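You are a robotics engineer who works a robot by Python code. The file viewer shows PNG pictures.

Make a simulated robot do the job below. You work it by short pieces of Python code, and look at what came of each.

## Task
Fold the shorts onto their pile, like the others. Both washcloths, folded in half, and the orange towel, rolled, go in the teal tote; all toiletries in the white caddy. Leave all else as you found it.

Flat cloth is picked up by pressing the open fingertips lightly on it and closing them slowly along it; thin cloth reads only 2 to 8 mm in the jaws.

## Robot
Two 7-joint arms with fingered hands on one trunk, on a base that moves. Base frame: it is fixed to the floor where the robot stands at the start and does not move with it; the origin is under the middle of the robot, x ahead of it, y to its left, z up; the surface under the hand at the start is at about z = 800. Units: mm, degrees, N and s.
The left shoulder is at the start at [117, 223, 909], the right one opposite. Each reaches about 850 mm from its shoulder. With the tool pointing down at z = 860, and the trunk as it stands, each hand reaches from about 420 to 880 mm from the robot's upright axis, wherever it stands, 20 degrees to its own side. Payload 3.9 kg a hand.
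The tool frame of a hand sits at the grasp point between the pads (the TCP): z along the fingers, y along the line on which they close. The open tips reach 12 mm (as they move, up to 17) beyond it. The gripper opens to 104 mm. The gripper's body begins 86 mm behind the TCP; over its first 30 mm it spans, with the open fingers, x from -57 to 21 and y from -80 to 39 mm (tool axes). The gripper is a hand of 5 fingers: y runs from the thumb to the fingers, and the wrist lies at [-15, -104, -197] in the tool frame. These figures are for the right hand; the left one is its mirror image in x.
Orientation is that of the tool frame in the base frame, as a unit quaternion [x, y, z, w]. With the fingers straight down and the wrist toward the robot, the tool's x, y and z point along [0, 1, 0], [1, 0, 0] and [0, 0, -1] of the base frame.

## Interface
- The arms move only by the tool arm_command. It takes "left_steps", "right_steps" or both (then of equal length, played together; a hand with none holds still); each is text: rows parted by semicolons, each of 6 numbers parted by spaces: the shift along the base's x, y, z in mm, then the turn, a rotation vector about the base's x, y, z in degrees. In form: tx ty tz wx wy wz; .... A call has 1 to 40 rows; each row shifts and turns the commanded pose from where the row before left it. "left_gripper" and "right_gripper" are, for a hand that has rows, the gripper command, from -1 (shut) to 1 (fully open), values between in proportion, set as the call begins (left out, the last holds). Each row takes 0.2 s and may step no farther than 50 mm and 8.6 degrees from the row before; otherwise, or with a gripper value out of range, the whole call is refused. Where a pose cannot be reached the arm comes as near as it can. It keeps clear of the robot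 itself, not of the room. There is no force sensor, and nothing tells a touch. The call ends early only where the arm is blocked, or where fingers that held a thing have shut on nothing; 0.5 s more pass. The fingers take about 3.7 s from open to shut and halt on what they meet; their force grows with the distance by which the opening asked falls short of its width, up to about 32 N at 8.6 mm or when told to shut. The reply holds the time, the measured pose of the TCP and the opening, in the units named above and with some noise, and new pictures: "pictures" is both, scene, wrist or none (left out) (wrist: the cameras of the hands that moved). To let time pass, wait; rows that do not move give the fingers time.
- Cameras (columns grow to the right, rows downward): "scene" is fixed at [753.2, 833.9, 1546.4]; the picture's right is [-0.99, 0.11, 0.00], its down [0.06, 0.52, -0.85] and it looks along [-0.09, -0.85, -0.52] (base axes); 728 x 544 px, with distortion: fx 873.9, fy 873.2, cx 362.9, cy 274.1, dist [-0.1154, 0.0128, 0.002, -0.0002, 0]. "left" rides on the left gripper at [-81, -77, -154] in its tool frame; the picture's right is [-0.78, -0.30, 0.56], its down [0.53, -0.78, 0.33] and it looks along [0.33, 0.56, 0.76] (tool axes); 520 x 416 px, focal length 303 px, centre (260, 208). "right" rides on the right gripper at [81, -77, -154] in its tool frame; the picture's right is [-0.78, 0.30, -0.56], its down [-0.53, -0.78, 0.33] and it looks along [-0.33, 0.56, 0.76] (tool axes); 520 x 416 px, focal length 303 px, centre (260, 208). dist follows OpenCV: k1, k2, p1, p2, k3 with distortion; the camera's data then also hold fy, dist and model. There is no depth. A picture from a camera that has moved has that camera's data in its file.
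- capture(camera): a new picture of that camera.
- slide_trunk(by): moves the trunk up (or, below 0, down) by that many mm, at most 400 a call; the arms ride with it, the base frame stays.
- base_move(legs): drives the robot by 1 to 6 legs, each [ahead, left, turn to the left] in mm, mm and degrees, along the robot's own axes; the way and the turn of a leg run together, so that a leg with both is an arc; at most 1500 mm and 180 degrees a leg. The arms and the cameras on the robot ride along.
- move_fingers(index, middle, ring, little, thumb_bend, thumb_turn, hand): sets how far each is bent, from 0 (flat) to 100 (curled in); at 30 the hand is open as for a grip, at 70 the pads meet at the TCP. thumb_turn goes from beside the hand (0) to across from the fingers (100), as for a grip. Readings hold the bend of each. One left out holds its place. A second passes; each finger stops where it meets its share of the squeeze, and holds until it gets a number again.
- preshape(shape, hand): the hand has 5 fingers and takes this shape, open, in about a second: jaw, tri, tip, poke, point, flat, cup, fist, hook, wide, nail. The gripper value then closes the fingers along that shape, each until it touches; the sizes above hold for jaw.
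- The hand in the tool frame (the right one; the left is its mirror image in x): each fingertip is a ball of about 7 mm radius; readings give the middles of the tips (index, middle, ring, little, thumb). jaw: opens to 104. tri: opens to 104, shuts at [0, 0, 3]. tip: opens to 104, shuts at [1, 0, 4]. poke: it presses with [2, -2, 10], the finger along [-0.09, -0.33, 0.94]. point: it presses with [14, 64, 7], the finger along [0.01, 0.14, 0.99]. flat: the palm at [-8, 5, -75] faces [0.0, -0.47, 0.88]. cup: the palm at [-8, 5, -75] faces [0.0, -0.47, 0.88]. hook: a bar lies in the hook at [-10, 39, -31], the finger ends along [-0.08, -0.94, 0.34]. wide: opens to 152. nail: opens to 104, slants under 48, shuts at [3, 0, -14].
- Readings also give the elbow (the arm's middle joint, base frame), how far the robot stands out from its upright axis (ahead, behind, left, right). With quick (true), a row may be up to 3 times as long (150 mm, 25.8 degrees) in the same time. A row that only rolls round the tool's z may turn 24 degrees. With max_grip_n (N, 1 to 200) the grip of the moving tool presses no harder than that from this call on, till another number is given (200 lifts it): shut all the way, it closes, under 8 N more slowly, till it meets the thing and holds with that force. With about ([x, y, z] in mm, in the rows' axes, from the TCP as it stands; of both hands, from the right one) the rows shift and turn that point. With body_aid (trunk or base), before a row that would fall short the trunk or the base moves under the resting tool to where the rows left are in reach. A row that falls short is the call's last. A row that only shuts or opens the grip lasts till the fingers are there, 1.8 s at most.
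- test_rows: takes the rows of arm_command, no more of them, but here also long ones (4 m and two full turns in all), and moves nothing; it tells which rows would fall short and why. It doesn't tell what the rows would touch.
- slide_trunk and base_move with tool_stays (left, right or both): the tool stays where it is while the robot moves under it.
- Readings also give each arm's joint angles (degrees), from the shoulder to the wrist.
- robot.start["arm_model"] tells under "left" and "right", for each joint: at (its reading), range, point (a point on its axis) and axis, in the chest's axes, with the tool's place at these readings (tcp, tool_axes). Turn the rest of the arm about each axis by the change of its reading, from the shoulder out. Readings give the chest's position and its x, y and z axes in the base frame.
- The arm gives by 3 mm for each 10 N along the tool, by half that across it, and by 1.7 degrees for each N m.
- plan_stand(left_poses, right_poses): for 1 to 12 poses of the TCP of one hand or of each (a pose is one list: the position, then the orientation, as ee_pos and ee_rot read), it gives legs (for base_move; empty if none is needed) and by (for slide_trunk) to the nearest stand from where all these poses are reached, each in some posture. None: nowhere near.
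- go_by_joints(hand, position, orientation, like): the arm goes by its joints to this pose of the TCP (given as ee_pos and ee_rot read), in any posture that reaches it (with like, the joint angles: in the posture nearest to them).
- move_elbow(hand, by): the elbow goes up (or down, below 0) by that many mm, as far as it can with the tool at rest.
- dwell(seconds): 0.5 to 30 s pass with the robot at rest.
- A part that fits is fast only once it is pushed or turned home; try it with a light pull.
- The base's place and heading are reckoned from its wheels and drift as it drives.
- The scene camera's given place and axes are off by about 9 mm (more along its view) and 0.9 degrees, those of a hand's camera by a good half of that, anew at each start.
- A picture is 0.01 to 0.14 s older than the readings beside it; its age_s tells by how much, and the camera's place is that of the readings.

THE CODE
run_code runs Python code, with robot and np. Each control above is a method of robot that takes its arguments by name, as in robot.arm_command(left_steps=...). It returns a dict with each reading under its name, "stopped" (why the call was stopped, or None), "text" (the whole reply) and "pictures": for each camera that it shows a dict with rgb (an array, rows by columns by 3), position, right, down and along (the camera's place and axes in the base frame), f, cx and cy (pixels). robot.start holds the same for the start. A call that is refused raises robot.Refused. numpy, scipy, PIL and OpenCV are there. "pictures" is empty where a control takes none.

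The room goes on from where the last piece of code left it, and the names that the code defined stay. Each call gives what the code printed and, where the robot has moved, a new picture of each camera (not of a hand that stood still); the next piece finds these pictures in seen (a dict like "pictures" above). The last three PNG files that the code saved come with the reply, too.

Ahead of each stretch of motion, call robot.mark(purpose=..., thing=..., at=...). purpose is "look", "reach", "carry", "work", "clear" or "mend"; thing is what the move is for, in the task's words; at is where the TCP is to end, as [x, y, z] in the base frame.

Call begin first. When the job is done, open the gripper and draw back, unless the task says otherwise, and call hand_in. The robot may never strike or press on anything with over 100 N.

Request:
begin()

```text
The code runs in /workdir/runs/start0.
time_s: 0.0
left_ee_pos: [574.3, 104.3, 959.7]
left_ee_rot: [0.706, 0.708, -0.001, -0.001]
left_width: 103.6
left_shape: jaw
left_bend: [30.0, 30.0, 30.0, 30.0, 30.0, 97.0]
left_fingertips: [[-5.7, 57.9, 2.7], [10.9, 59.1, 4.1], [27.8, 60.8, -0.3], [43.3, 56.4, -19.8], [0.5, -59.1, 2.2]]
left_joint angles: [139.3, 32.5, -78.7, 98.3, 82.5, -97.1, 64.7]
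left_elbow: [370.0, 382.0, 1043.0]
right_ee_pos: [411.3, -243.5, 1004.5]
right_ee_rot: [0.707, 0.707, 0.0, -0.001]
right_width: 103.6
right_shape: jaw
right_bend: [30.0, 30.0, 30.0, 30.0, 30.0, 97.0]
right_fingertips: [[6.6, 58.0, 2.7], [-11.3, 59.0, 3.9], [-27.5, 58.4, 0.1], [-42.2, 56.9, -19.0], [-0.1, -59.0, 1.3]]
right_joint angles: [29.6, 128.6, 40.0, 119.8, 120.8, -77.3, 49.1]
right_elbow: [104.0, -471.0, 1123.0]
trunk travel left (down, up): [-59.0, 332.0]
robot x, y, heading: [-1.5, -3.3, 0.0]
stands out: [650.0, 460.0, 450.0, 550.0]
chest position: [82.1, -0.6, 923.0]
chest axes: [[0.9247, 0.0003, -0.3807], [0.0, 1.0, 0.0006], [0.3807, -0.0006, 0.9247]]
at 0 s; pictures: scene, right, left
```

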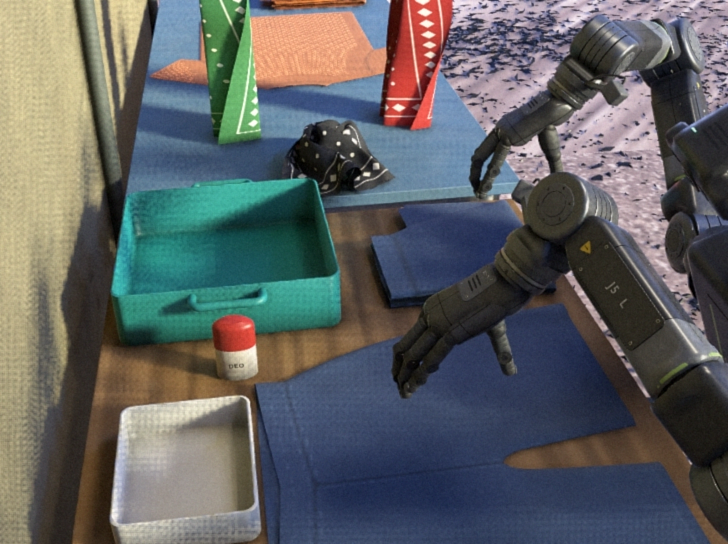

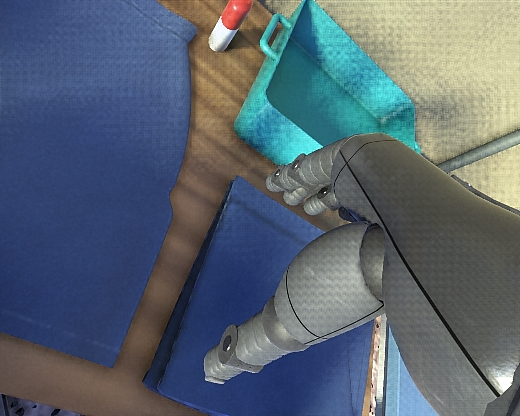

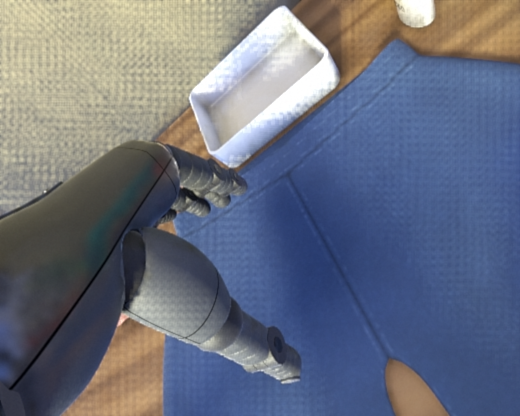

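```python
import numpy as np, cv2, json
from PIL import Image
print(robot.start.keys())
for k,v in robot.start['pictures'].items():
    print(k,{a:(b if a!='rgb' else b.shape) for a,b in v.items()})
print(robot.start['arm_model'])
def save(p,name,s=2,crop=None):
    im=p['rgb'] if isinstance(p,dict) else p
    if crop: im=im[crop[1]:crop[3],crop[0]:crop[2]]
    im=cv2.resize(im,None,fx=s,fy=s,interpolation=cv2.INTER_CUBIC)
    Image.fromarray(im).save(name)
P0=robot.start['pictures']
save(P0['scene'],'a.png',2)
save(P0['left'],'b.png',2)
save(P0['right'],'c.png',2)
```

```text
dict_keys(['stopped', 'text', 'time_s', 'left_ee_pos', 'left_ee_rot', 'left_width', 'left_shape', 'left_bend', 'left_fingertips', 'left_joint angles', 'left_elbow', 'right_ee_pos', 'right_ee_rot', 'right_width', 'right_shape', 'right_bend', 'right_fingertips', 'right_joint angles', 'right_elbow', 'trunk travel left (down, up)', 'robot x, y, heading', 'stands out', 'chest position', 'chest axes', 'pictures', 'arm_model'])
scene {'position': array([ 753.2,  833.9, 1546.4]), 'right': array([-0.9939,  0.1099,  0.    ]), 'down': array([ 0.057 ,  0.5159, -0.8547]), 'along': array([-0.0939, -0.8496, -0.5191]), 'f': 873.9, 'cx': 362.9, 'cy': 274.1, 'fy': 873.2, 'dist': array([-0.1154,  0.0128,  0.002 , -0.0002,  0.    ]), 'model': 'radial', 'age_s': 0.077, 'rgb': (544, 728, 3)}
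right {'position': array([ 334.1, -162.3, 1158.5]), 'right': array([ 0.2967, -0.7777,  0.5542]), 'down': array([-0.7776, -0.5336, -0.3327]), 'along': array([ 0.5545, -0.3322, -0.763 ]), 'f': 303.0, 'cx': 260.0, 'cy': 208.0, 'age_s': 0.083, 'rgb': (416, 520, 3)}
left {'position': array([ 497.9,   22.6, 1114.6]), 'right': array([-0.2934, -0.7768, -0.5572]), 'down': array([-0.7795,  0.5318, -0.3311]), 'along': array([ 0.5536,  0.3372, -0.7615]), 'f': 303.0, 'cx': 260.0, 'cy': 208.0, 'age_s': 0.069, 'rgb': (416, 520, 3)}
{'left': {'at': [139.32, 32.49, -78.71, 98.29, 82.45, -97.07, 64.74], 'range': [[-66.0, 170.0], [-23.0, 147.0], [-147.0, 147.0], [2.0, 144.0], [-164.0, 164.0], [-115.0, 115.0], [-172.0, 172.0]], 'point': [[37.5, 154.1, -0.1], [37.6, 223.6, -0.2], [91.5, 276.4, 62.8], [221.1, 383.1, 220.3], [243.3, 304.7, 276.1], [266.4, 120.5, 364.6], [313.7, 120.5, 336.6]], 'axis': [[-0.0002, -1.0, 0.0006], [-0.76, 0.0006, 0.6499], [-0.5483, -0.5373, -0.6408], [0.8136, -0.1657, -0.5573], [-0.1121, 0.8958, -0.4301], [-0.4587, -0.4306, -0.7773], [-0.861, -0.001, 0.5086]], 'slides': [False, False, False, False, False, False, False], 'tcp': [438.2, 105.6, 222.1], 'tool_axes': [[-0.0031, 1.0, -0.0032], [0.9244, 0.0041, 0.3815], [0.3815, -0.0018, -0.9244]]}, 'right': {'at': [29.6, 128.57, 40.05, 119.83, 120.76, -77.35, 49.08], 'range': [[-66.0, 170.0], [-23.0, 147.0], [-147.0, 147.0], [2.0, 144.0], [-164.0, 164.0], [-115.0, 115.0], [-172.0, 172.0]], 'point': [[37.5, -153.0, 0.1], [37.5, -222.5, 0.1], [7.0, -299.3, 53.3], [-55.6, -470.4, 193.9], [-7.1, -408.7, 253.9], [98.6, -257.1, 344.1], [145.9, -257.1, 316.1]], 'axis': [[-0.0002, -1.0, 0.0006], [-0.8683, -0.0001, -0.4961], [-0.3095, -0.7814, 0.5418], [-0.8555, 0.4776, 0.2001], [0.5141, 0.7371, 0.4386], [0.3843, -0.6551, 0.6505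], [0.8608, -0.0004, -0.5089]], 'slides': [False, False, False, False, False, False, False], 'tcp': [270.3, -242.2, 201.5], 'tool_axes': [[0.0004, 1.0, 0.0], [0.9245, -0.0004, 0.3812], [0.3812, -0.0002, -0.9245]]}}
at 0 s; pictures: a.png, b.png, c.png
```

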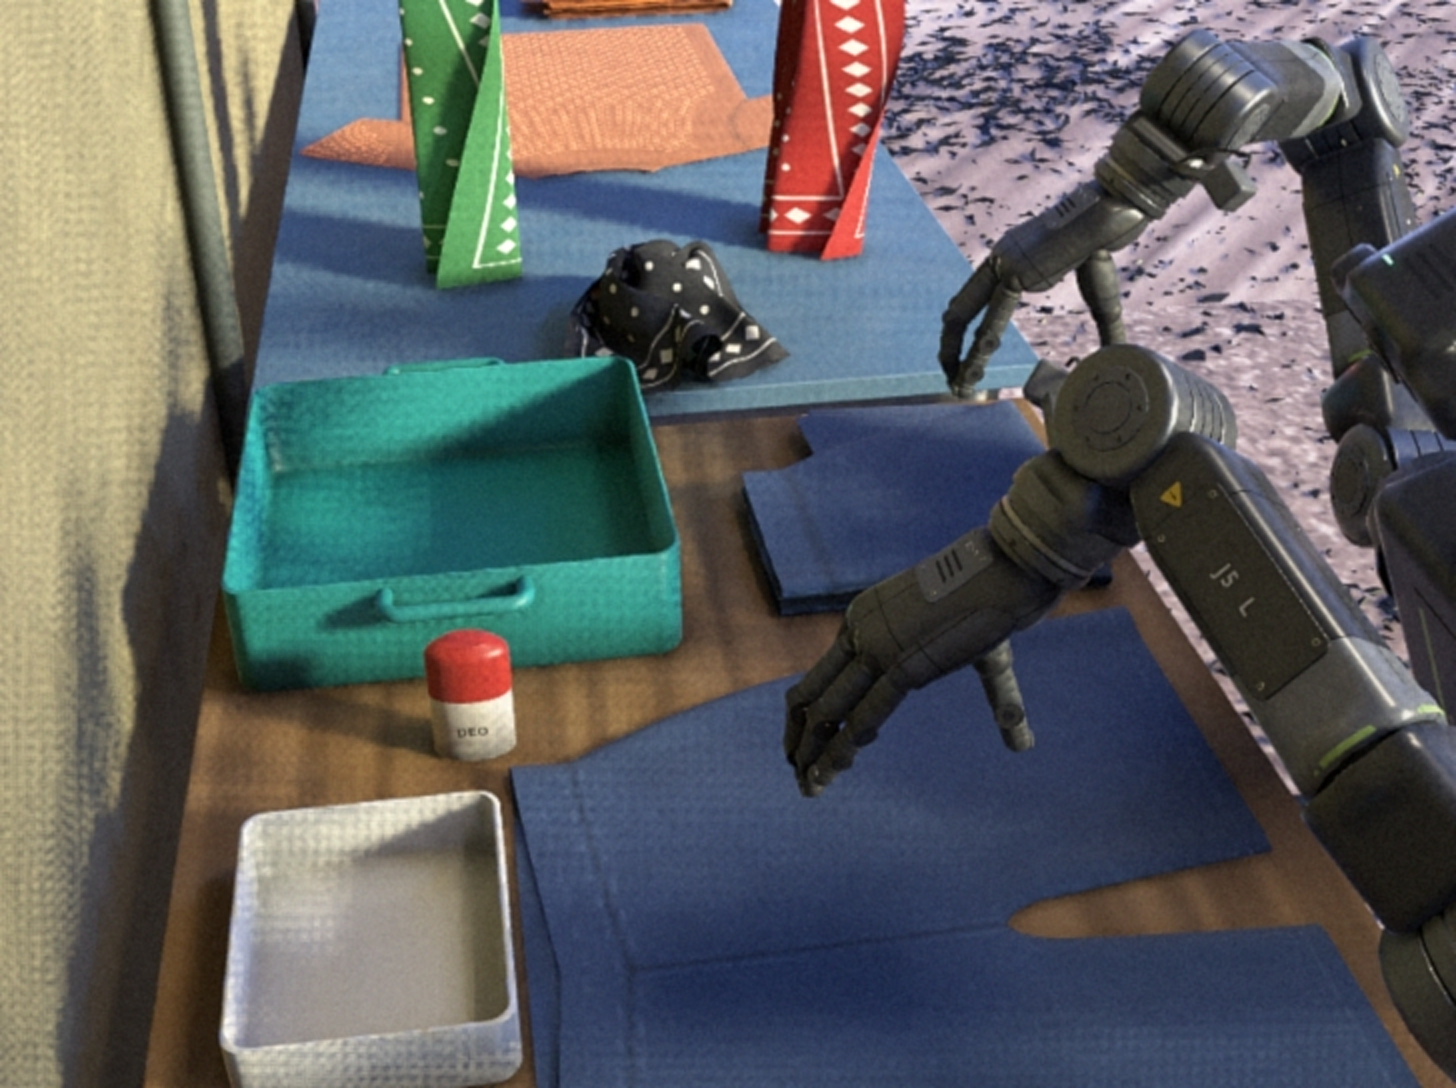

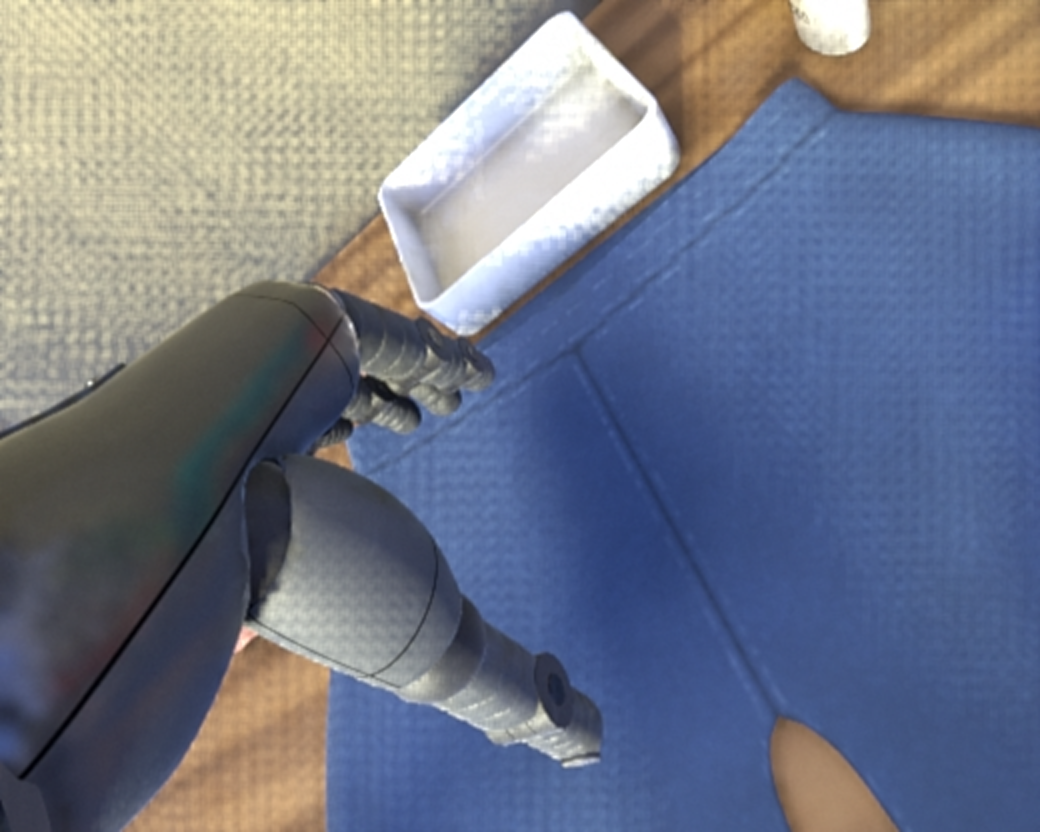

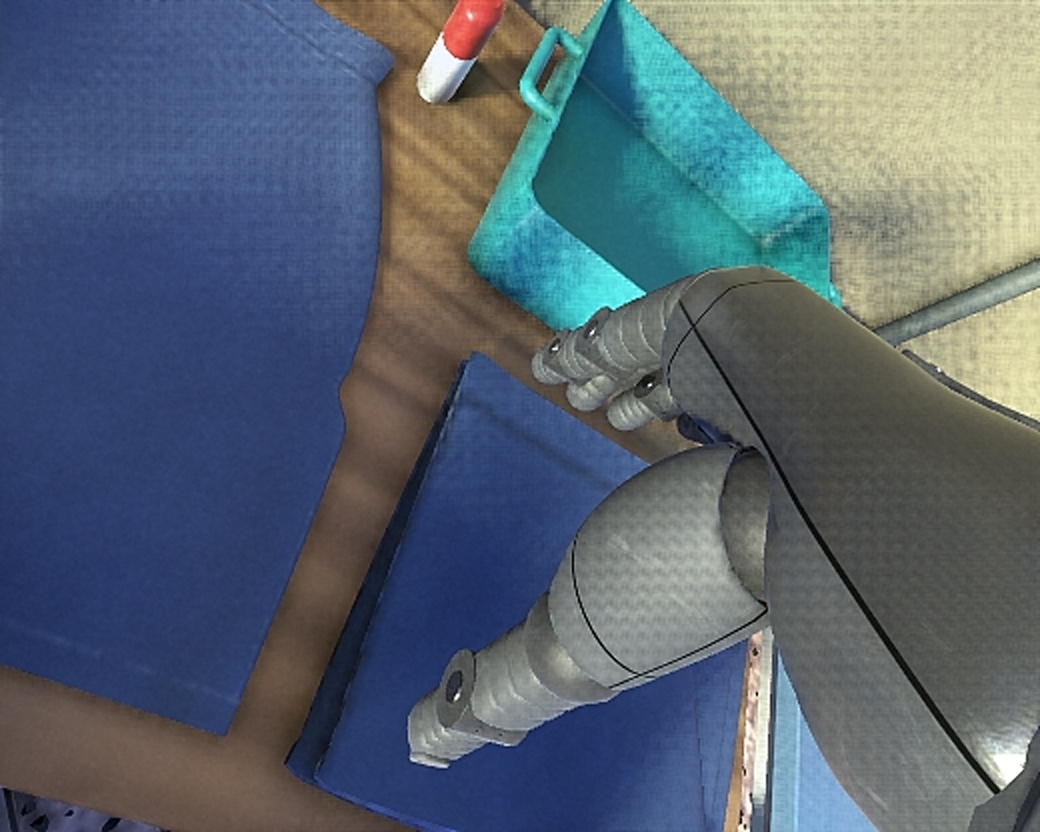

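```python
from scipy.spatial.transform import Rotation as Rot
def proj(p,X):
    X=np.asarray(X,float); d=X-np.asarray(p['position'])
    z=d@np.asarray(p['along']); x=d@np.asarray(p['right'])/z; y=d@np.asarray(p['down'])/z
    if 'dist' in p:
        k1,k2,p1,p2,k3=p['dist']; r2=x*x+y*y; f=1+k1*r2+k2*r2*r2+k3*r2**3
        x,y=x*f+2*p1*x*y+p2*(r2+2*x*x), y*f+p1*(r2+2*y*y)+2*p2*x*y
    u=p['f']*x+p['cx']; v=p.get('fy',p['f'])*y+p['cy']
    return np.stack([u,v],-1),z
def ray(p,u,v):
    if 'dist' in p:
        K=np.array([[p['f'],0,p['cx']],[0,p['fy'],p['cy']],[0,0,1]])
        x,y=cv2.undistortPoints(np.array([[[u,v]]],float),K,np.asarray(p['dist'],float))[0,0]
    else: x=(u-p['cx'])/p['f']; y=(v-p['cy'])/p['f']
    d=np.asarray(p['along'])+x*np.asarray(p['right'])+y*np.asarray(p['down'])
    return np.asarray(p['position'],float),d/np.linalg.norm(d)
def onz(p,u,v,z=800):
    o,d=ray(p,u,v); return o+d*(z-o[2])/d[2]
def tri(*obs):
    A=np.zeros((3,3));b=np.zeros(3);rs=[]
    for p,u,v in obs:
        o,d=ray(p,u,v); M=np.eye(3)-np.outer(d,d); A+=M;b+=M@o;rs.append((o,M))
    X=np.linalg.solve(A,b)
    return X.round(1),[round(float(np.linalg.norm(M@(X-o))),1) for o,M in rs]
def ortho(p,xr=(200,1100),yr=(-700,700),z=800,s=1.0,grid=100,name=None):
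    # picture: up=+x, left=+y
    xs=np.arange(xr[1],xr[0],-1/s); ys=np.arange(yr[1],yr[0],-1/s)
    X,Y=np.meshgrid(xs,ys,indexing='ij')
    uv,zz=proj(p,np.stack([X,Y,np.full_like(X,z)],-1))
    d=np.stack([X,Y,np.full_like(X,z)],-1)-np.asarray(p['position'])
    r=np.hypot(d@np.asarray(p['right']),d@np.asarray(p['down']))/np.maximum(zz,1e-6)
    uv[(zz<=1)|(r>(0.8 if 'dist' in p else 5))]=-10
    im=cv2.remap(p['rgb'],uv[...,0].astype(np.float32),uv[...,1].astype(np.float32),cv2.INTER_CUBIC)
    im=np.ascontiguousarray(im)
    if grid:
        ov=im.copy()
        for x in range(int(np.ceil(xr[0]/grid))*grid,xr[1]+1,grid):
            r_=int((xr[1]-x)*s); cv2.line(ov,(0,r_),(im.shape[1],r_),(255,255,0),1)
        for y in range(int(np.ceil(yr[0]/grid))*grid,yr[1]+1,grid):
            c=int((yr[1]-y)*s); cv2.line(ov,(c,0),(c,im.shape[0]),(255,255,0),1)
        im=cv2.addWeighted(im,0.7,ov,0.3,0)
        for x in range(int(np.ceil(xr[0]/grid))*grid,xr[1]+1,grid):
            r_=int((xr[1]-x)*s); cv2.putText(im,str(x),(2,r_-2),0,0.45,(255,255,0),1)
        for y in range(int(np.ceil(yr[0]/grid))*grid,yr[1]+1,grid):
            c=int((yr[1]-y)*s); cv2.putText(im,str(y),(c+2,12),0,0.45,(255,255,0),1)
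    if name: Image.fromarray(im).save(name)
    return im
ortho(P0['scene'],(200,1100),(-800,600),name='a.png');ortho(P0['left'],(200,1100),(-500,900),name='b.png');ortho(P0['right'],(200,1100),(-800,600),name='c.png');
print(tri((P0['scene'],256,384),(P0['left'],397,39),(P0['right'],196,30)))
print(tri((P0['scene'],504,460),(P0['left'],390,358)))
print(tri((P0['scene'],563,303),(P0['right'],112,368)))
print(tri((P0['scene'],371,237),(P0['right'],238,176)))
```

```text
(array([796.1, -88.3, 823.8]), [2.7, 2.6, 3.2])
(array([505.5,  90.4, 823.1]), [3.0, 3.0])
(array([ 332.9, -225.8,  828. ]), [1.0, 1.0])
(array([ 590.3, -262.4,  900.6]), [43.2, 43.2])
at 0 s; pictures: a.png, b.png, c.png
```

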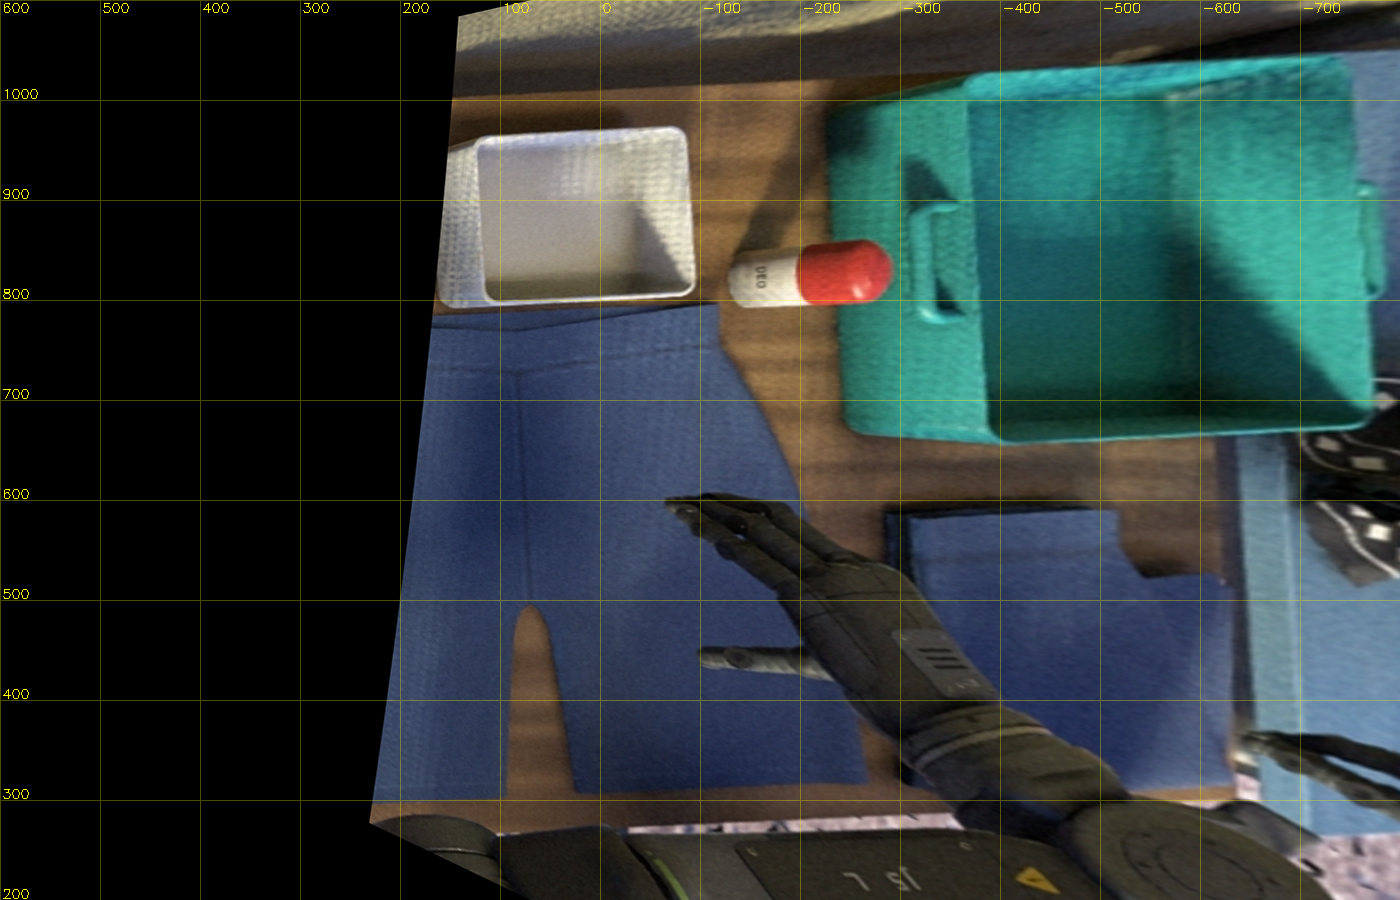

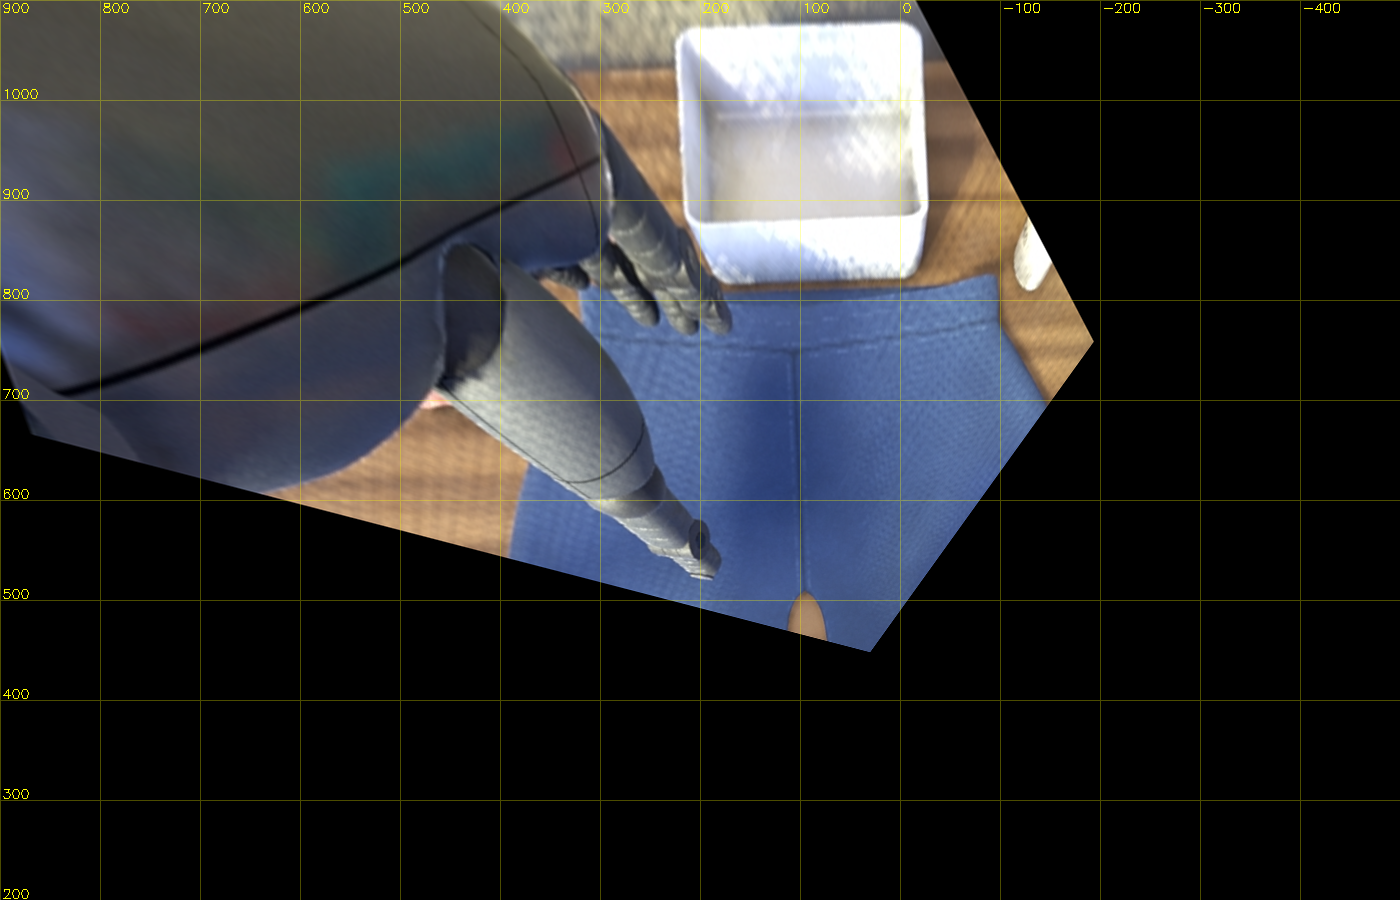

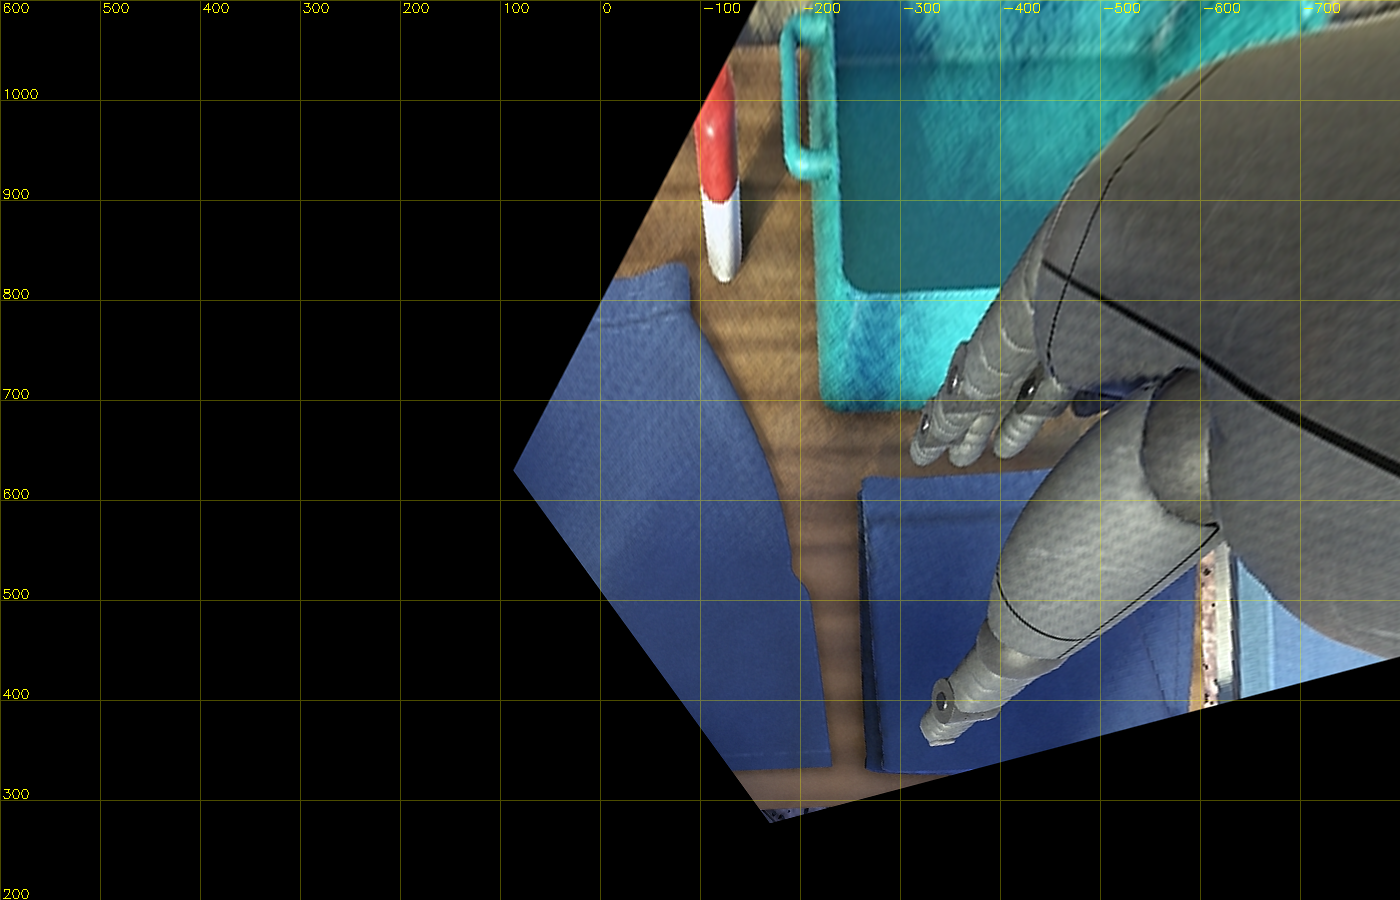

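```python
R0=Rot.from_matrix(np.array([[0,1,0],[1,0,0],[0,0,-1]]).T)
def ori(yaw=0,pitch=0,roll=0):
    # yaw about z; pitch>0: fingers point forward (toward tool +y side); roll>0: fingers point to the hand's left
    return Rot.from_euler('z',yaw,degrees=True)*Rot.from_euler('y',-pitch,degrees=True)*Rot.from_euler('x',roll,degrees=True)*R0
def pose(p,r): return list(map(float,p))+list(map(float,r.as_quat()))
S=dict(robot.start)
CMD={h:(np.array(S[h+'_ee_pos']),Rot.from_quat(S[h+'_ee_rot'])) for h in('left','right')}
PICS=[('start',k,v) for k,v in P0.items()]
def upd(r,tag=None):
    for k,v in r.items():
        if k!='pictures': S[k]=v
    for k,v in r.get('pictures',{}).items(): PICS.append((tag,k,v))
    return r
def sync(hs=('left','right')):
    for h in hs: CMD[h]=(np.array(S[h+'_ee_pos']),Rot.from_quat(S[h+'_ee_rot']))
def rows_of(start,poses):
    out=[];p,r=start
    for q,s in poses:
        d=np.asarray(q,float)-p; w=(s*r.inv()).as_rotvec(degrees=True)
        out.append(' '.join('%.2f'%a for a in list(d)+list(w))); p,r=np.asarray(q,float),s
    return '; '.join(out)
def test(left=None,right=None):
    kw={}
    if left: kw['left_steps']=rows_of(CMD['left'],left)
    if right: kw['right_steps']=rows_of(CMD['right'],right)
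    r=robot.test_rows(**kw); print(r['text']); return r
for nm,L,Rr in [('start',((810,70,812),ori(-20,0)),((405,140,812),ori(90))),
               ('start2',((810,70,812),ori(-60,0)),((405,140,812),ori(70))),
               ('end',((820,-60,830),ori(-20,0)),((405,-170,830),ori(90))),
               ('top',((815,0,980),ori(-20,0)),((405,25,1050),ori(90)))]:
    r=robot.plan_stand(left_poses=[pose(*L)],right_poses=[pose(*Rr)]); print(nm,r['text'])
    test([L],[Rr])
```

```text
start legs: [[75.0, 0.0, 0.0], [0.0, 0.0, -15.0]]
by: 0.0
right hand would fall short: row 1 (row 1: joint 2 at its end (1 is at the shoulder); short by 139.0 mm and 29.0 degrees; another posture of the arm reaches the last pose; with body_aid the robot looks for a place from which the rows are in reach)
left fingertips at the last pose, as now bent (base frame): [[861.0, 45.0, 810.0], [868.0, 61.0, 809.0], [875.0, 77.0, 813.0], [877.0, 92.0, 832.0], [754.0, 91.0, 811.0]]
right fingertips at the last pose, as now bent (base frame): [[398.0, 199.0, 810.0], [415.0, 200.0, 809.0], [432.0, 200.0, 813.0], [447.0, 198.0, 832.0], [404.0, 82.0, 811.0]]
start2 legs: [[150.0, 0.0, 0.0], [0.0, 0.0, -15.0]]
by: 100.0
left hand would fall short: row 1 (row 1: the arm is stretched; short by 29.0 mm and 6.0 degrees; no clear posture reaches the last pose from here; it does with the base 100.0 mm ahead and 0.0 to the left; it does with the tool turned by [15.0, -26.0, 0.0] degrees about the base axes; with body_aid the robot looks for a place from which the rows are in reach)
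right hand would fall short: row 1 (row 1: joint 2 at its end (1 is at the shoulder); short by 156.0 mm and 25.0 degrees; another posture of the arm reaches the last pose; with body_aid the robot looks for a place from which the rows are in reach)
left fingertips at the last pose, as now bent (base frame): [[833.0, 17.0, 810.0], [848.0, 25.0, 809.0], [863.0, 33.0, 813.0], [875.0, 43.0, 832.0], [779.0, 122.0, 811.0]]
right fingertips at the last pose, as now bent (base frame): [[418.0, 197.0, 810.0], [435.0, 192.0, 809.0], [450.0, 187.0, 813.0], [464.0, 179.0, 832.0], [384.0, 85.0, 811.0]]
end legs: [[75.0, -75.0, 0.0], [0.0, 0.0, -15.0]]
by: 0.0
left hand would fall short: row 1 (row 1: the arm is stretched; short by 38.0 mm and 3.0 degrees; no clear posture reaches the last pose from here; it does with the base 100.0 mm ahead and 0.0 to the left; it does with the tool turned by [-10.0, -28.0, 0.0] degrees about the base axes; with body_aid the robot looks for a place from which the rows are in reach)
left fingertips at the last pose, as now bent (base frame): [[871.0, -85.0, 828.0], [878.0, -69.0, 827.0], [885.0, -53.0, 831.0], [887.0, -38.0, 850.0], [764.0, -39.0, 829.0]]
right fingertips at the last pose, as now bent (base frame): [[398.0, -111.0, 828.0], [415.0, -110.0, 827.0], [432.0, -110.0, 831.0], [447.0, -112.0, 850.0], [404.0, -228.0, 829.0]]
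top legs: [[150.0, 0.0, 0.0], [0.0, 0.0, -15.0]]
by: 100.0
left hand would fall short: row 1 (row 1: the arm is stretched; short by 54.0 mm and 4.0 degrees; no clear posture reaches the last pose from here; it does with the base 200.0 mm ahead and 0.0 to the left; it does with the tool turned by [-10.0, -28.0, 0.0] degrees about the base axes; with body_aid the robot looks for a place from which the rows are in reach)
right hand would fall short: row 1 (row 1: joint 2 at its end (1 is at the shoulder); short by 42.0 mm and 14.0 degrees; another posture of the arm reaches the last pose; with body_aid the robot looks for a place from which the rows are in reach)
left fingertips at the last pose, as now bent (base frame): [[866.0, -25.0, 978.0], [873.0, -9.0, 977.0], [880.0, 7.0, 981.0], [882.0, 22.0, 1000.0], [759.0, 21.0, 979.0]]
right fingertips at the last pose, as now bent (base frame): [[398.0, 84.0, 1048.0], [415.0, 85.0, 1047.0], [432.0, 85.0, 1051.0], [447.0, 83.0, 1070.0], [404.0, -33.0, 1049.0]]
at 0 s; pictures: scene
```

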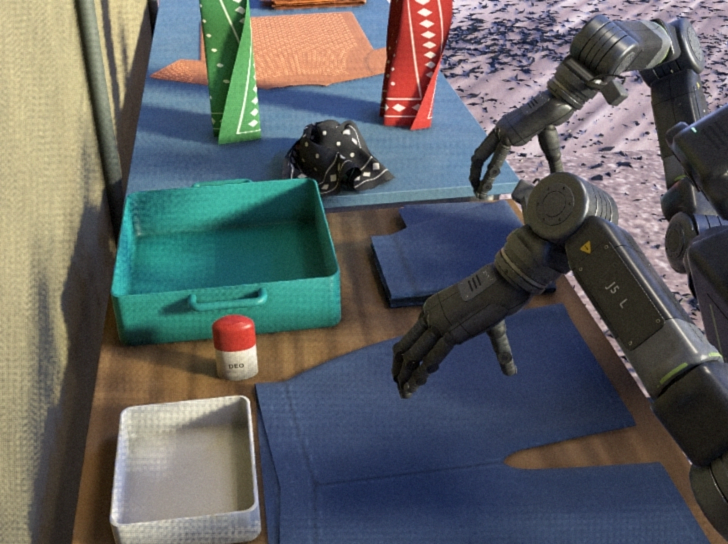

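```python
AM=robot.start['arm_model']
def rodr(a,t):
    K=np.array([[0,-a[2],a[1]],[a[2],0,-a[0]],[-a[1],a[0],0]]); return np.eye(3)+np.sin(t)*K+(1-np.cos(t))*K@K
MD={h:dict(at=np.array(m['at']),lo=np.array(m['range'])[:,0],hi=np.array(m['range'])[:,1],pt=np.array(m['point']),ax=np.array(m['axis'])/np.linalg.norm(m['axis'],axis=1)[:,None],tcp=np.array(m['tcp']),T=np.array(m['tool_axes']).T) for h,m in AM.items()}
def fk(h,q,chest=None):
    m=MD[h]
    cp,cA=chest if chest else (np.array(S['chest position']),np.array(S['chest axes']).T)
    R=cA.copy();t=cp.copy();pts=[];axs=[]
    for i in range(7):
        pts.append(R@m['pt'][i]+t);axs.append(R@m['ax'][i])
        Ri=rodr(m['ax'][i],np.radians(q[i]-m['at'][i]))
        t=t+R@(m['pt'][i]-Ri@m['pt'][i]);R=R@Ri
    return R@m['tcp']+t,R@m['T'],np.array(pts),np.array(axs)
for h in MD:
    p,R,pts,_=fk(h,S[h+' angles'.join(['_joint',''])] if False else S[h+'_joint angles']); print(h,p.round(1),R.round(2),pts.round(0))
from scipy.optimize import least_squares
def ik(h,p,r,q0,chest=None,w=0.02):
    m=MD[h];Rt=r.as_matrix()
    def f(q):
        a,R,_,_=fk(h,q,chest)
        return np.r_[a-p,Rot.from_matrix(R@Rt.T).as_rotvec()*300,w*(q-q0)]
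    s=least_squares(f,np.clip(q0,m['lo']+3.1,m['hi']-3.1),bounds=(m['lo']+3,m['hi']-3),max_nfev=40)
    return s.x,np.linalg.norm(s.fun[:6])
def ikall(h,p,r,chest=None,n=8):
    m=MD[h];out=[];rng=np.random.default_rng(0)
    seeds=[m['at'],MD['left']['at']*np.array([1,1,1,1,1,1,1])]+[m['lo']+(m['hi']-m['lo'])*rng.uniform(.15,.85,7) for _ in range(n)]
    for q0 in seeds:
        q,e=ik(h,np.array(p,float),r,q0,chest,0.005)
        if e<2: out.append((q.round(0),fk(h,q,chest)[2][3].round(0)))
    return out
for a in ikall('right',(405,140,812),ori(90),n=12): print(a)
print()
for a in ikall('right',(405,140,812),ori(45),n=12): print(a)
```

```text
left [571.6 105.1 961.4] [[-0.  1. -0.]
 [ 1.  0. -0.]
 [-0. -0. -1.]] [[ 117.  154.  909.]
 [ 117.  223.  909.]
 [ 191.  276.  946.]
 [ 370.  382. 1043.]
 [ 412.  304. 1086.]
 [ 467.  120. 1159.]
 [ 500.  120. 1115.]]
right [ 408.9 -242.7 1006.3] [[ 0.  1.  0.]
 [ 1. -0.  0.]
 [ 0.  0. -1.]] [[ 117. -154.  909.]
 [ 117. -223.  909.]
 [ 109. -300.  969.]
 [ 105. -471. 1123.]
 [ 172. -409. 1160.]
 [ 304. -258. 1204.]
 [ 338. -258. 1160.]]
(array([114.,   9., -73., 106.,  91., -69.,   9.]), array([ 443., -254.,  923.]))
(array([ 165.,    0., -125.,  106.,   -8.,   24.,  138.]), array([ 325., -208., 1162.]))
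(array([ 152.,    7., -112.,  106.,  -46.,   31.,  169.]), array([ 373., -246., 1112.]))
(array([ 95.,  -1., -54., 106.,  76., -92.,   6.]), array([ 433., -203.,  823.]))
(array([104.,   5., -63., 106.,  83., -81.,   8.]), array([ 442., -232.,  868.]))

(array([126.,   5., -82., 115.,  72., -78.,  69.]), array([ 435., -232.,  989.]))
(array([145.,   5., -97., 115.,  82., -59.,  74.]), array([ 395., -234., 1082.]))
(array([ 125.,    5.,  -80.,  115., -109.,   80., -111.]), array([ 437., -231.,  982.]))
(array([ 138.,    6.,  -91.,  115., -102.,   66., -107.]), array([ 413., -236., 1050.]))
(array([ 121.,    4.,  -77.,  115., -111.,   84., -113.]), array([ 441., -227.,  962.]))
(array([115.,   2., -72., 115.,  66., -90.,  65.]), array([ 444., -218.,  928.]))
(array([108.,  -0., -67., 115.,  61., -97.,  61.]), array([ 444., -204.,  890.]))
at 0 s; pictures: none, as the robot has not moved
```

```python
def t1(h,p,r):
    t=robot.test_rows(**{h+'_steps':rows_of(CMD[h],[(np.array(p,float),r)])})['text']
    return t.split('\n')[0][:230]
for p,o in [((365,140,812),(90,0)),((365,140,812),(70,0)),((365,30,1050),(90,0)),((365,30,1050),(90,30)),((365,30,1050),(70,30)),((400,30,1050),(90,30)),((400,30,1050),(90,0)),((365,-30,1080),(90,30)),((365,-130,830),(90,30)),((365,-130,830),(90,0)),((365,-200,830),(70,30))]:
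    print(p,o,t1('right',p,ori(*o)))
for p,o in [((765,80,812),(45,0)),((765,80,812),(30,0)),((770,40,980),(45,20)),((775,0,830),(45,25)),((775,0,830),(30,25)),((775,50,830),(45,25))]:
    print(p,o,t1('left',p,ori(*o)))
```

```text
(365, 140, 812) (90, 0) right hand would fall short: row 1 (row 1: joint 2 at its end (1 is at the shoulder); short by 139.0 mm and 29.0 degrees; another posture of the arm reaches the last pose; with body_aid the robot looks for a place from which the r
(365, 140, 812) (70, 0) right hand would fall short: row 1 (row 1: joint 2 at its end (1 is at the shoulder); short by 157.0 mm and 25.0 degrees; another posture of the arm reaches the last pose; with body_aid the robot looks for a place from which the r
(365, 30, 1050) (90, 0) right hand would fall short: row 1 (row 1: joint 2 at its end (1 is at the shoulder); short by 39.0 mm and 12.0 degrees; another posture of the arm reaches the last pose; with body_aid the robot looks for a place from which the ro
(365, 30, 1050) (90, 30) every row is in reach
(365, 30, 1050) (70, 30) every row is in reach
(400, 30, 1050) (90, 30) every row is in reach
(400, 30, 1050) (90, 0) right hand would fall short: row 1 (row 1: joint 2 at its end (1 is at the shoulder); short by 46.0 mm and 15.0 degrees; another posture of the arm reaches the last pose; with body_aid the robot looks for a place from which the ro
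(365, -30, 1080) (90, 30) every row is in reach
(365, -130, 830) (90, 30) every row is in reach
(365, -130, 830) (90, 0) every row is in reach
(365, -200, 830) (70, 30) every row is in reach
(765, 80, 812) (45, 0) every row is in reach
(765, 80, 812) (30, 0) every row is in reach
(770, 40, 980) (45, 20) left hand would fall short: row 1 (row 1: the arm is stretched; short by 10.0 mm and 2.0 degrees; no clear posture reaches the last pose from here; it does with the base 100.0 mm ahead and 0.0 to the left; it does with the tool tu
(775, 0, 830) (45, 25) every row is in reach
(775, 0, 830) (30, 25) every row is in reach
(775, 50, 830) (45, 25) every row is in reach
at 0 s; pictures: scene
```

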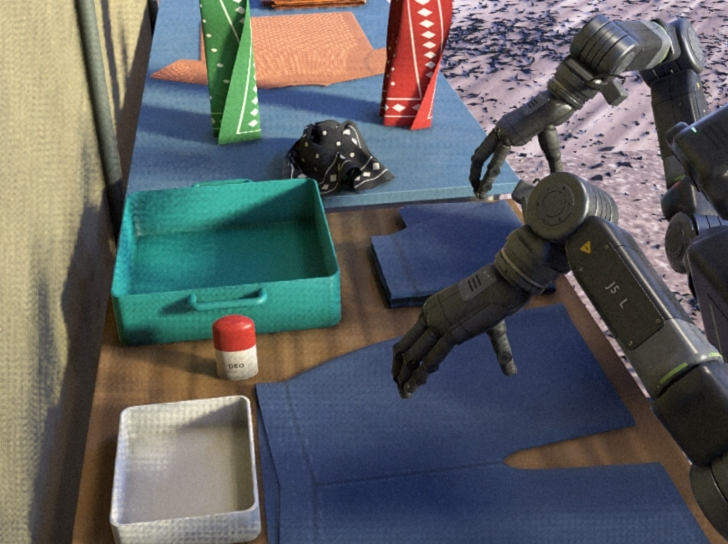

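```python
from scipy.spatial.transform import Slerp
from scipy.interpolate import PchipInterpolator
def plan(starts,ways,step=40,dstep=7.5,n=None,ease=True):
    # ways: {hand:[(pos,rot),...]} with equal counts; gives {hand:[poses]} of equal length
    hs=list(ways);K=len(ways[hs[0]])
    W={h:[starts[h]]+[(np.asarray(p,float),r) for p,r in ways[h]] for h in hs}
    c=[0]
    for k in range(K):
        c.append(c[-1]+max(1e-3,max(max(np.linalg.norm(W[h][k+1][0]-W[h][k][0])/step,np.degrees((W[h][k+1][1]*W[h][k][1].inv()).magnitude())/dstep) for h in hs)))
    c=np.array(c)
    N=n or max(1,int(np.ceil(c[-1]+(1 if ease and c[-1]>1.5 else 0))))
    while True:
        wts=np.ones(N)
        if ease and N>=3: wts[0]=wts[-1]=0.5
        t=np.minimum(np.cumsum(wts)/wts.sum()*c[-1],c[-1])
        out={};ok=True
        for h in hs:
            Pp=np.array([w[0] for w in W[h]])
            pos=PchipInterpolator(c,Pp)(t) if K>1 else Pp[0]+np.outer(t/c[-1],Pp[1]-Pp[0])
            rs=Slerp(c,Rot.concatenate([w[1] for w in W[h]]))(t)
            out[h]=[(pos[i],rs[i]) for i in range(N)]
            if np.linalg.norm(np.diff(np.vstack([Pp[:1],pos]),axis=0),axis=1).max()>49.5: ok=False
            pr=W[h][0][1]
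            for i in range(N):
                if np.degrees((rs[i]*pr.inv()).magnitude())>8.5: ok=False
                pr=rs[i]
        if ok: return out
        N+=1
def gval(w): return float(np.clip(w/52-1,-1,1))
def status(hs=('left','right')):
    for h in hs:
        p=np.array(S[h+'_ee_pos']);r=Rot.from_quat(S[h+'_ee_rot'])
        print(h,p,'err',(p-CMD[h][0]).round(1),(r*CMD[h][1].inv()).as_rotvec(degrees=True).round(1),'w',S[h+'_width'],'bend',S[h+'_bend'],'q',np.round(S[h+'_joint angles']).astype(int).tolist(),'elb',S[h+'_elbow'])
def tips(h):
    return np.array(S[h+'_ee_pos'])+Rot.from_quat(S[h+'_ee_rot']).apply(np.array(S[h+'_fingertips']))
def play(P,lg=None,rg=None,pics='none',tag=None,check=True,quiet=False,**kw):
    a={h+'_steps':rows_of(CMD[h],P[h]) for h in P}
    if check:
        t=robot.test_rows(**a)['text']
        if 'short' in t: print('NOT RUN:',t); raise RuntimeError('short')
    if lg is not None:a['left_gripper']=gval(lg)
    if rg is not None:a['right_gripper']=gval(rg)
    r=upd(robot.arm_command(pictures=pics,**a,**kw),tag)
    for h in P: CMD[h]=P[h][-1]
    if r['stopped']:
        print('STOPPED',r['stopped']); sync(list(P))
    if not quiet: print('t',r['time_s'],'rows',len(next(iter(P.values())))); status(list(P))
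    return r
def go(left=None,right=None,step=40,dstep=7.5,n=None,ease=True,dry=False,**kw):
    ways={h:w for h,w in(('left',left),('right',right)) if w}
    P=plan(CMD,ways,step,dstep,n,ease)
    if dry:
        print(robot.test_rows(**{h+'_steps':rows_of(CMD[h],P[h]) for h in P})['text']); return P
    return play(P,**kw)
def base(legs,tag=None,**kw):
    r=upd(robot.base_move(legs=legs,**kw),tag); sync(); print('base',r['stopped'],r['robot x, y, heading'],r['time_s']); status(); return r
CMD['left']=(CMD['left'][0],ori(0));CMD['right']=(CMD['right'][0],ori(0))
robot.mark(purpose='reach',thing='shorts',at=[745,330,815])
r=go(left=[((740,80,965),ori(45))],lg=60,pics='wrist',tag='l1')
print(r['text'])
```

```text
t 2.3 rows 8
left [740.9  80.2 965.3] err [0.9 0.2 0.3] [0.2 0.2 0.4] w 60.4 bend [47.0, 47.0, 47.0, 47.0, 47.0, 100.0] q [138, -12, -92, 15, 68, -99, 64] elb [402.0, 135.0, 1045.0]
time_s: 2.3
left_ee_pos: [740.9, 80.2, 965.3]
left_ee_rot: [0.379, 0.925, 0.001, -0.002]
left_width: 60.4
left_shape: jaw
left_bend: [47.0, 47.0, 47.0, 47.0, 47.0, 100.0]
left_fingertips: [[-6.0, 37.1, 3.7], [10.8, 36.7, 4.0], [27.4, 38.2, -0.6], [42.1, 39.9, -12.4], [0.5, -38.2, 2.5]]
left_joint angles: [138.0, -12.0, -91.8, 14.7, 67.9, -99.0, 64.3]
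left_elbow: [402.0, 135.0, 1045.0]
right_ee_pos: [411.6, -242.7, 1004.4]
right_ee_rot: [0.707, 0.707, -0.001, -0.002]
right_width: 103.6
right_shape: jaw
right_bend: [30.0, 30.0, 30.0, 30.0, 30.0, 97.0]
right_fingertips: [[6.6, 58.0, 2.7], [-11.3, 59.0, 3.9], [-27.5, 58.4, 0.1], [-42.2, 56.9, -19.0], [-0.1, -59.0, 1.3]]
right_joint angles: [29.6, 128.8, 40.2, 119.8, 120.9, -77.3, 49.2]
right_elbow: [105.0, -470.0, 1124.0]
left joints allow a turn about the tool's z of: [100.0, 0.0]
trunk travel left (down, up): [-59.0, 332.0]
robot x, y, heading: [-1.5, -3.3, 0.0]
stands out: [790.0, 460.0, 290.0, 550.0]
chest position: [82.7, -1.2, 922.7]
chest axes: [[0.9243, 0.0006, -0.3816], [-0.0001, 1.0, 0.0013], [0.3816, -0.0012, 0.9243]]
at 2 s; pictures: scene, left
```

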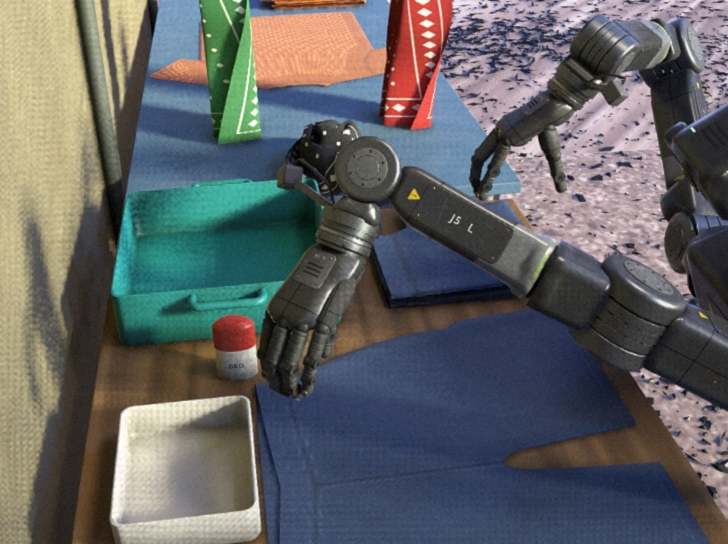

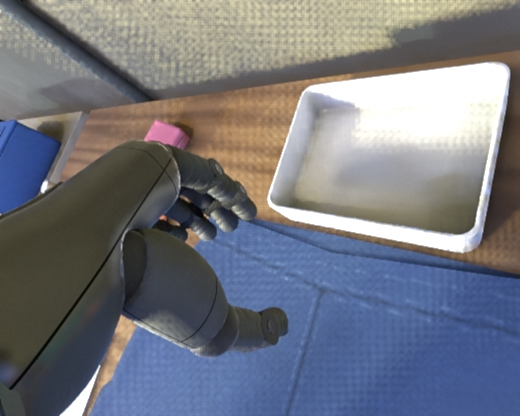

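```python
L1=r['pictures']['left']
ortho(L1,(200,1200),(-200,1300),z=805,name='a.png')
save(L1,'b.png',2.5)
save(seen['scene'],'c.png',5,(350,180,600,330))
```

```text
at 2 s; pictures: a.png, b.png, c.png
```

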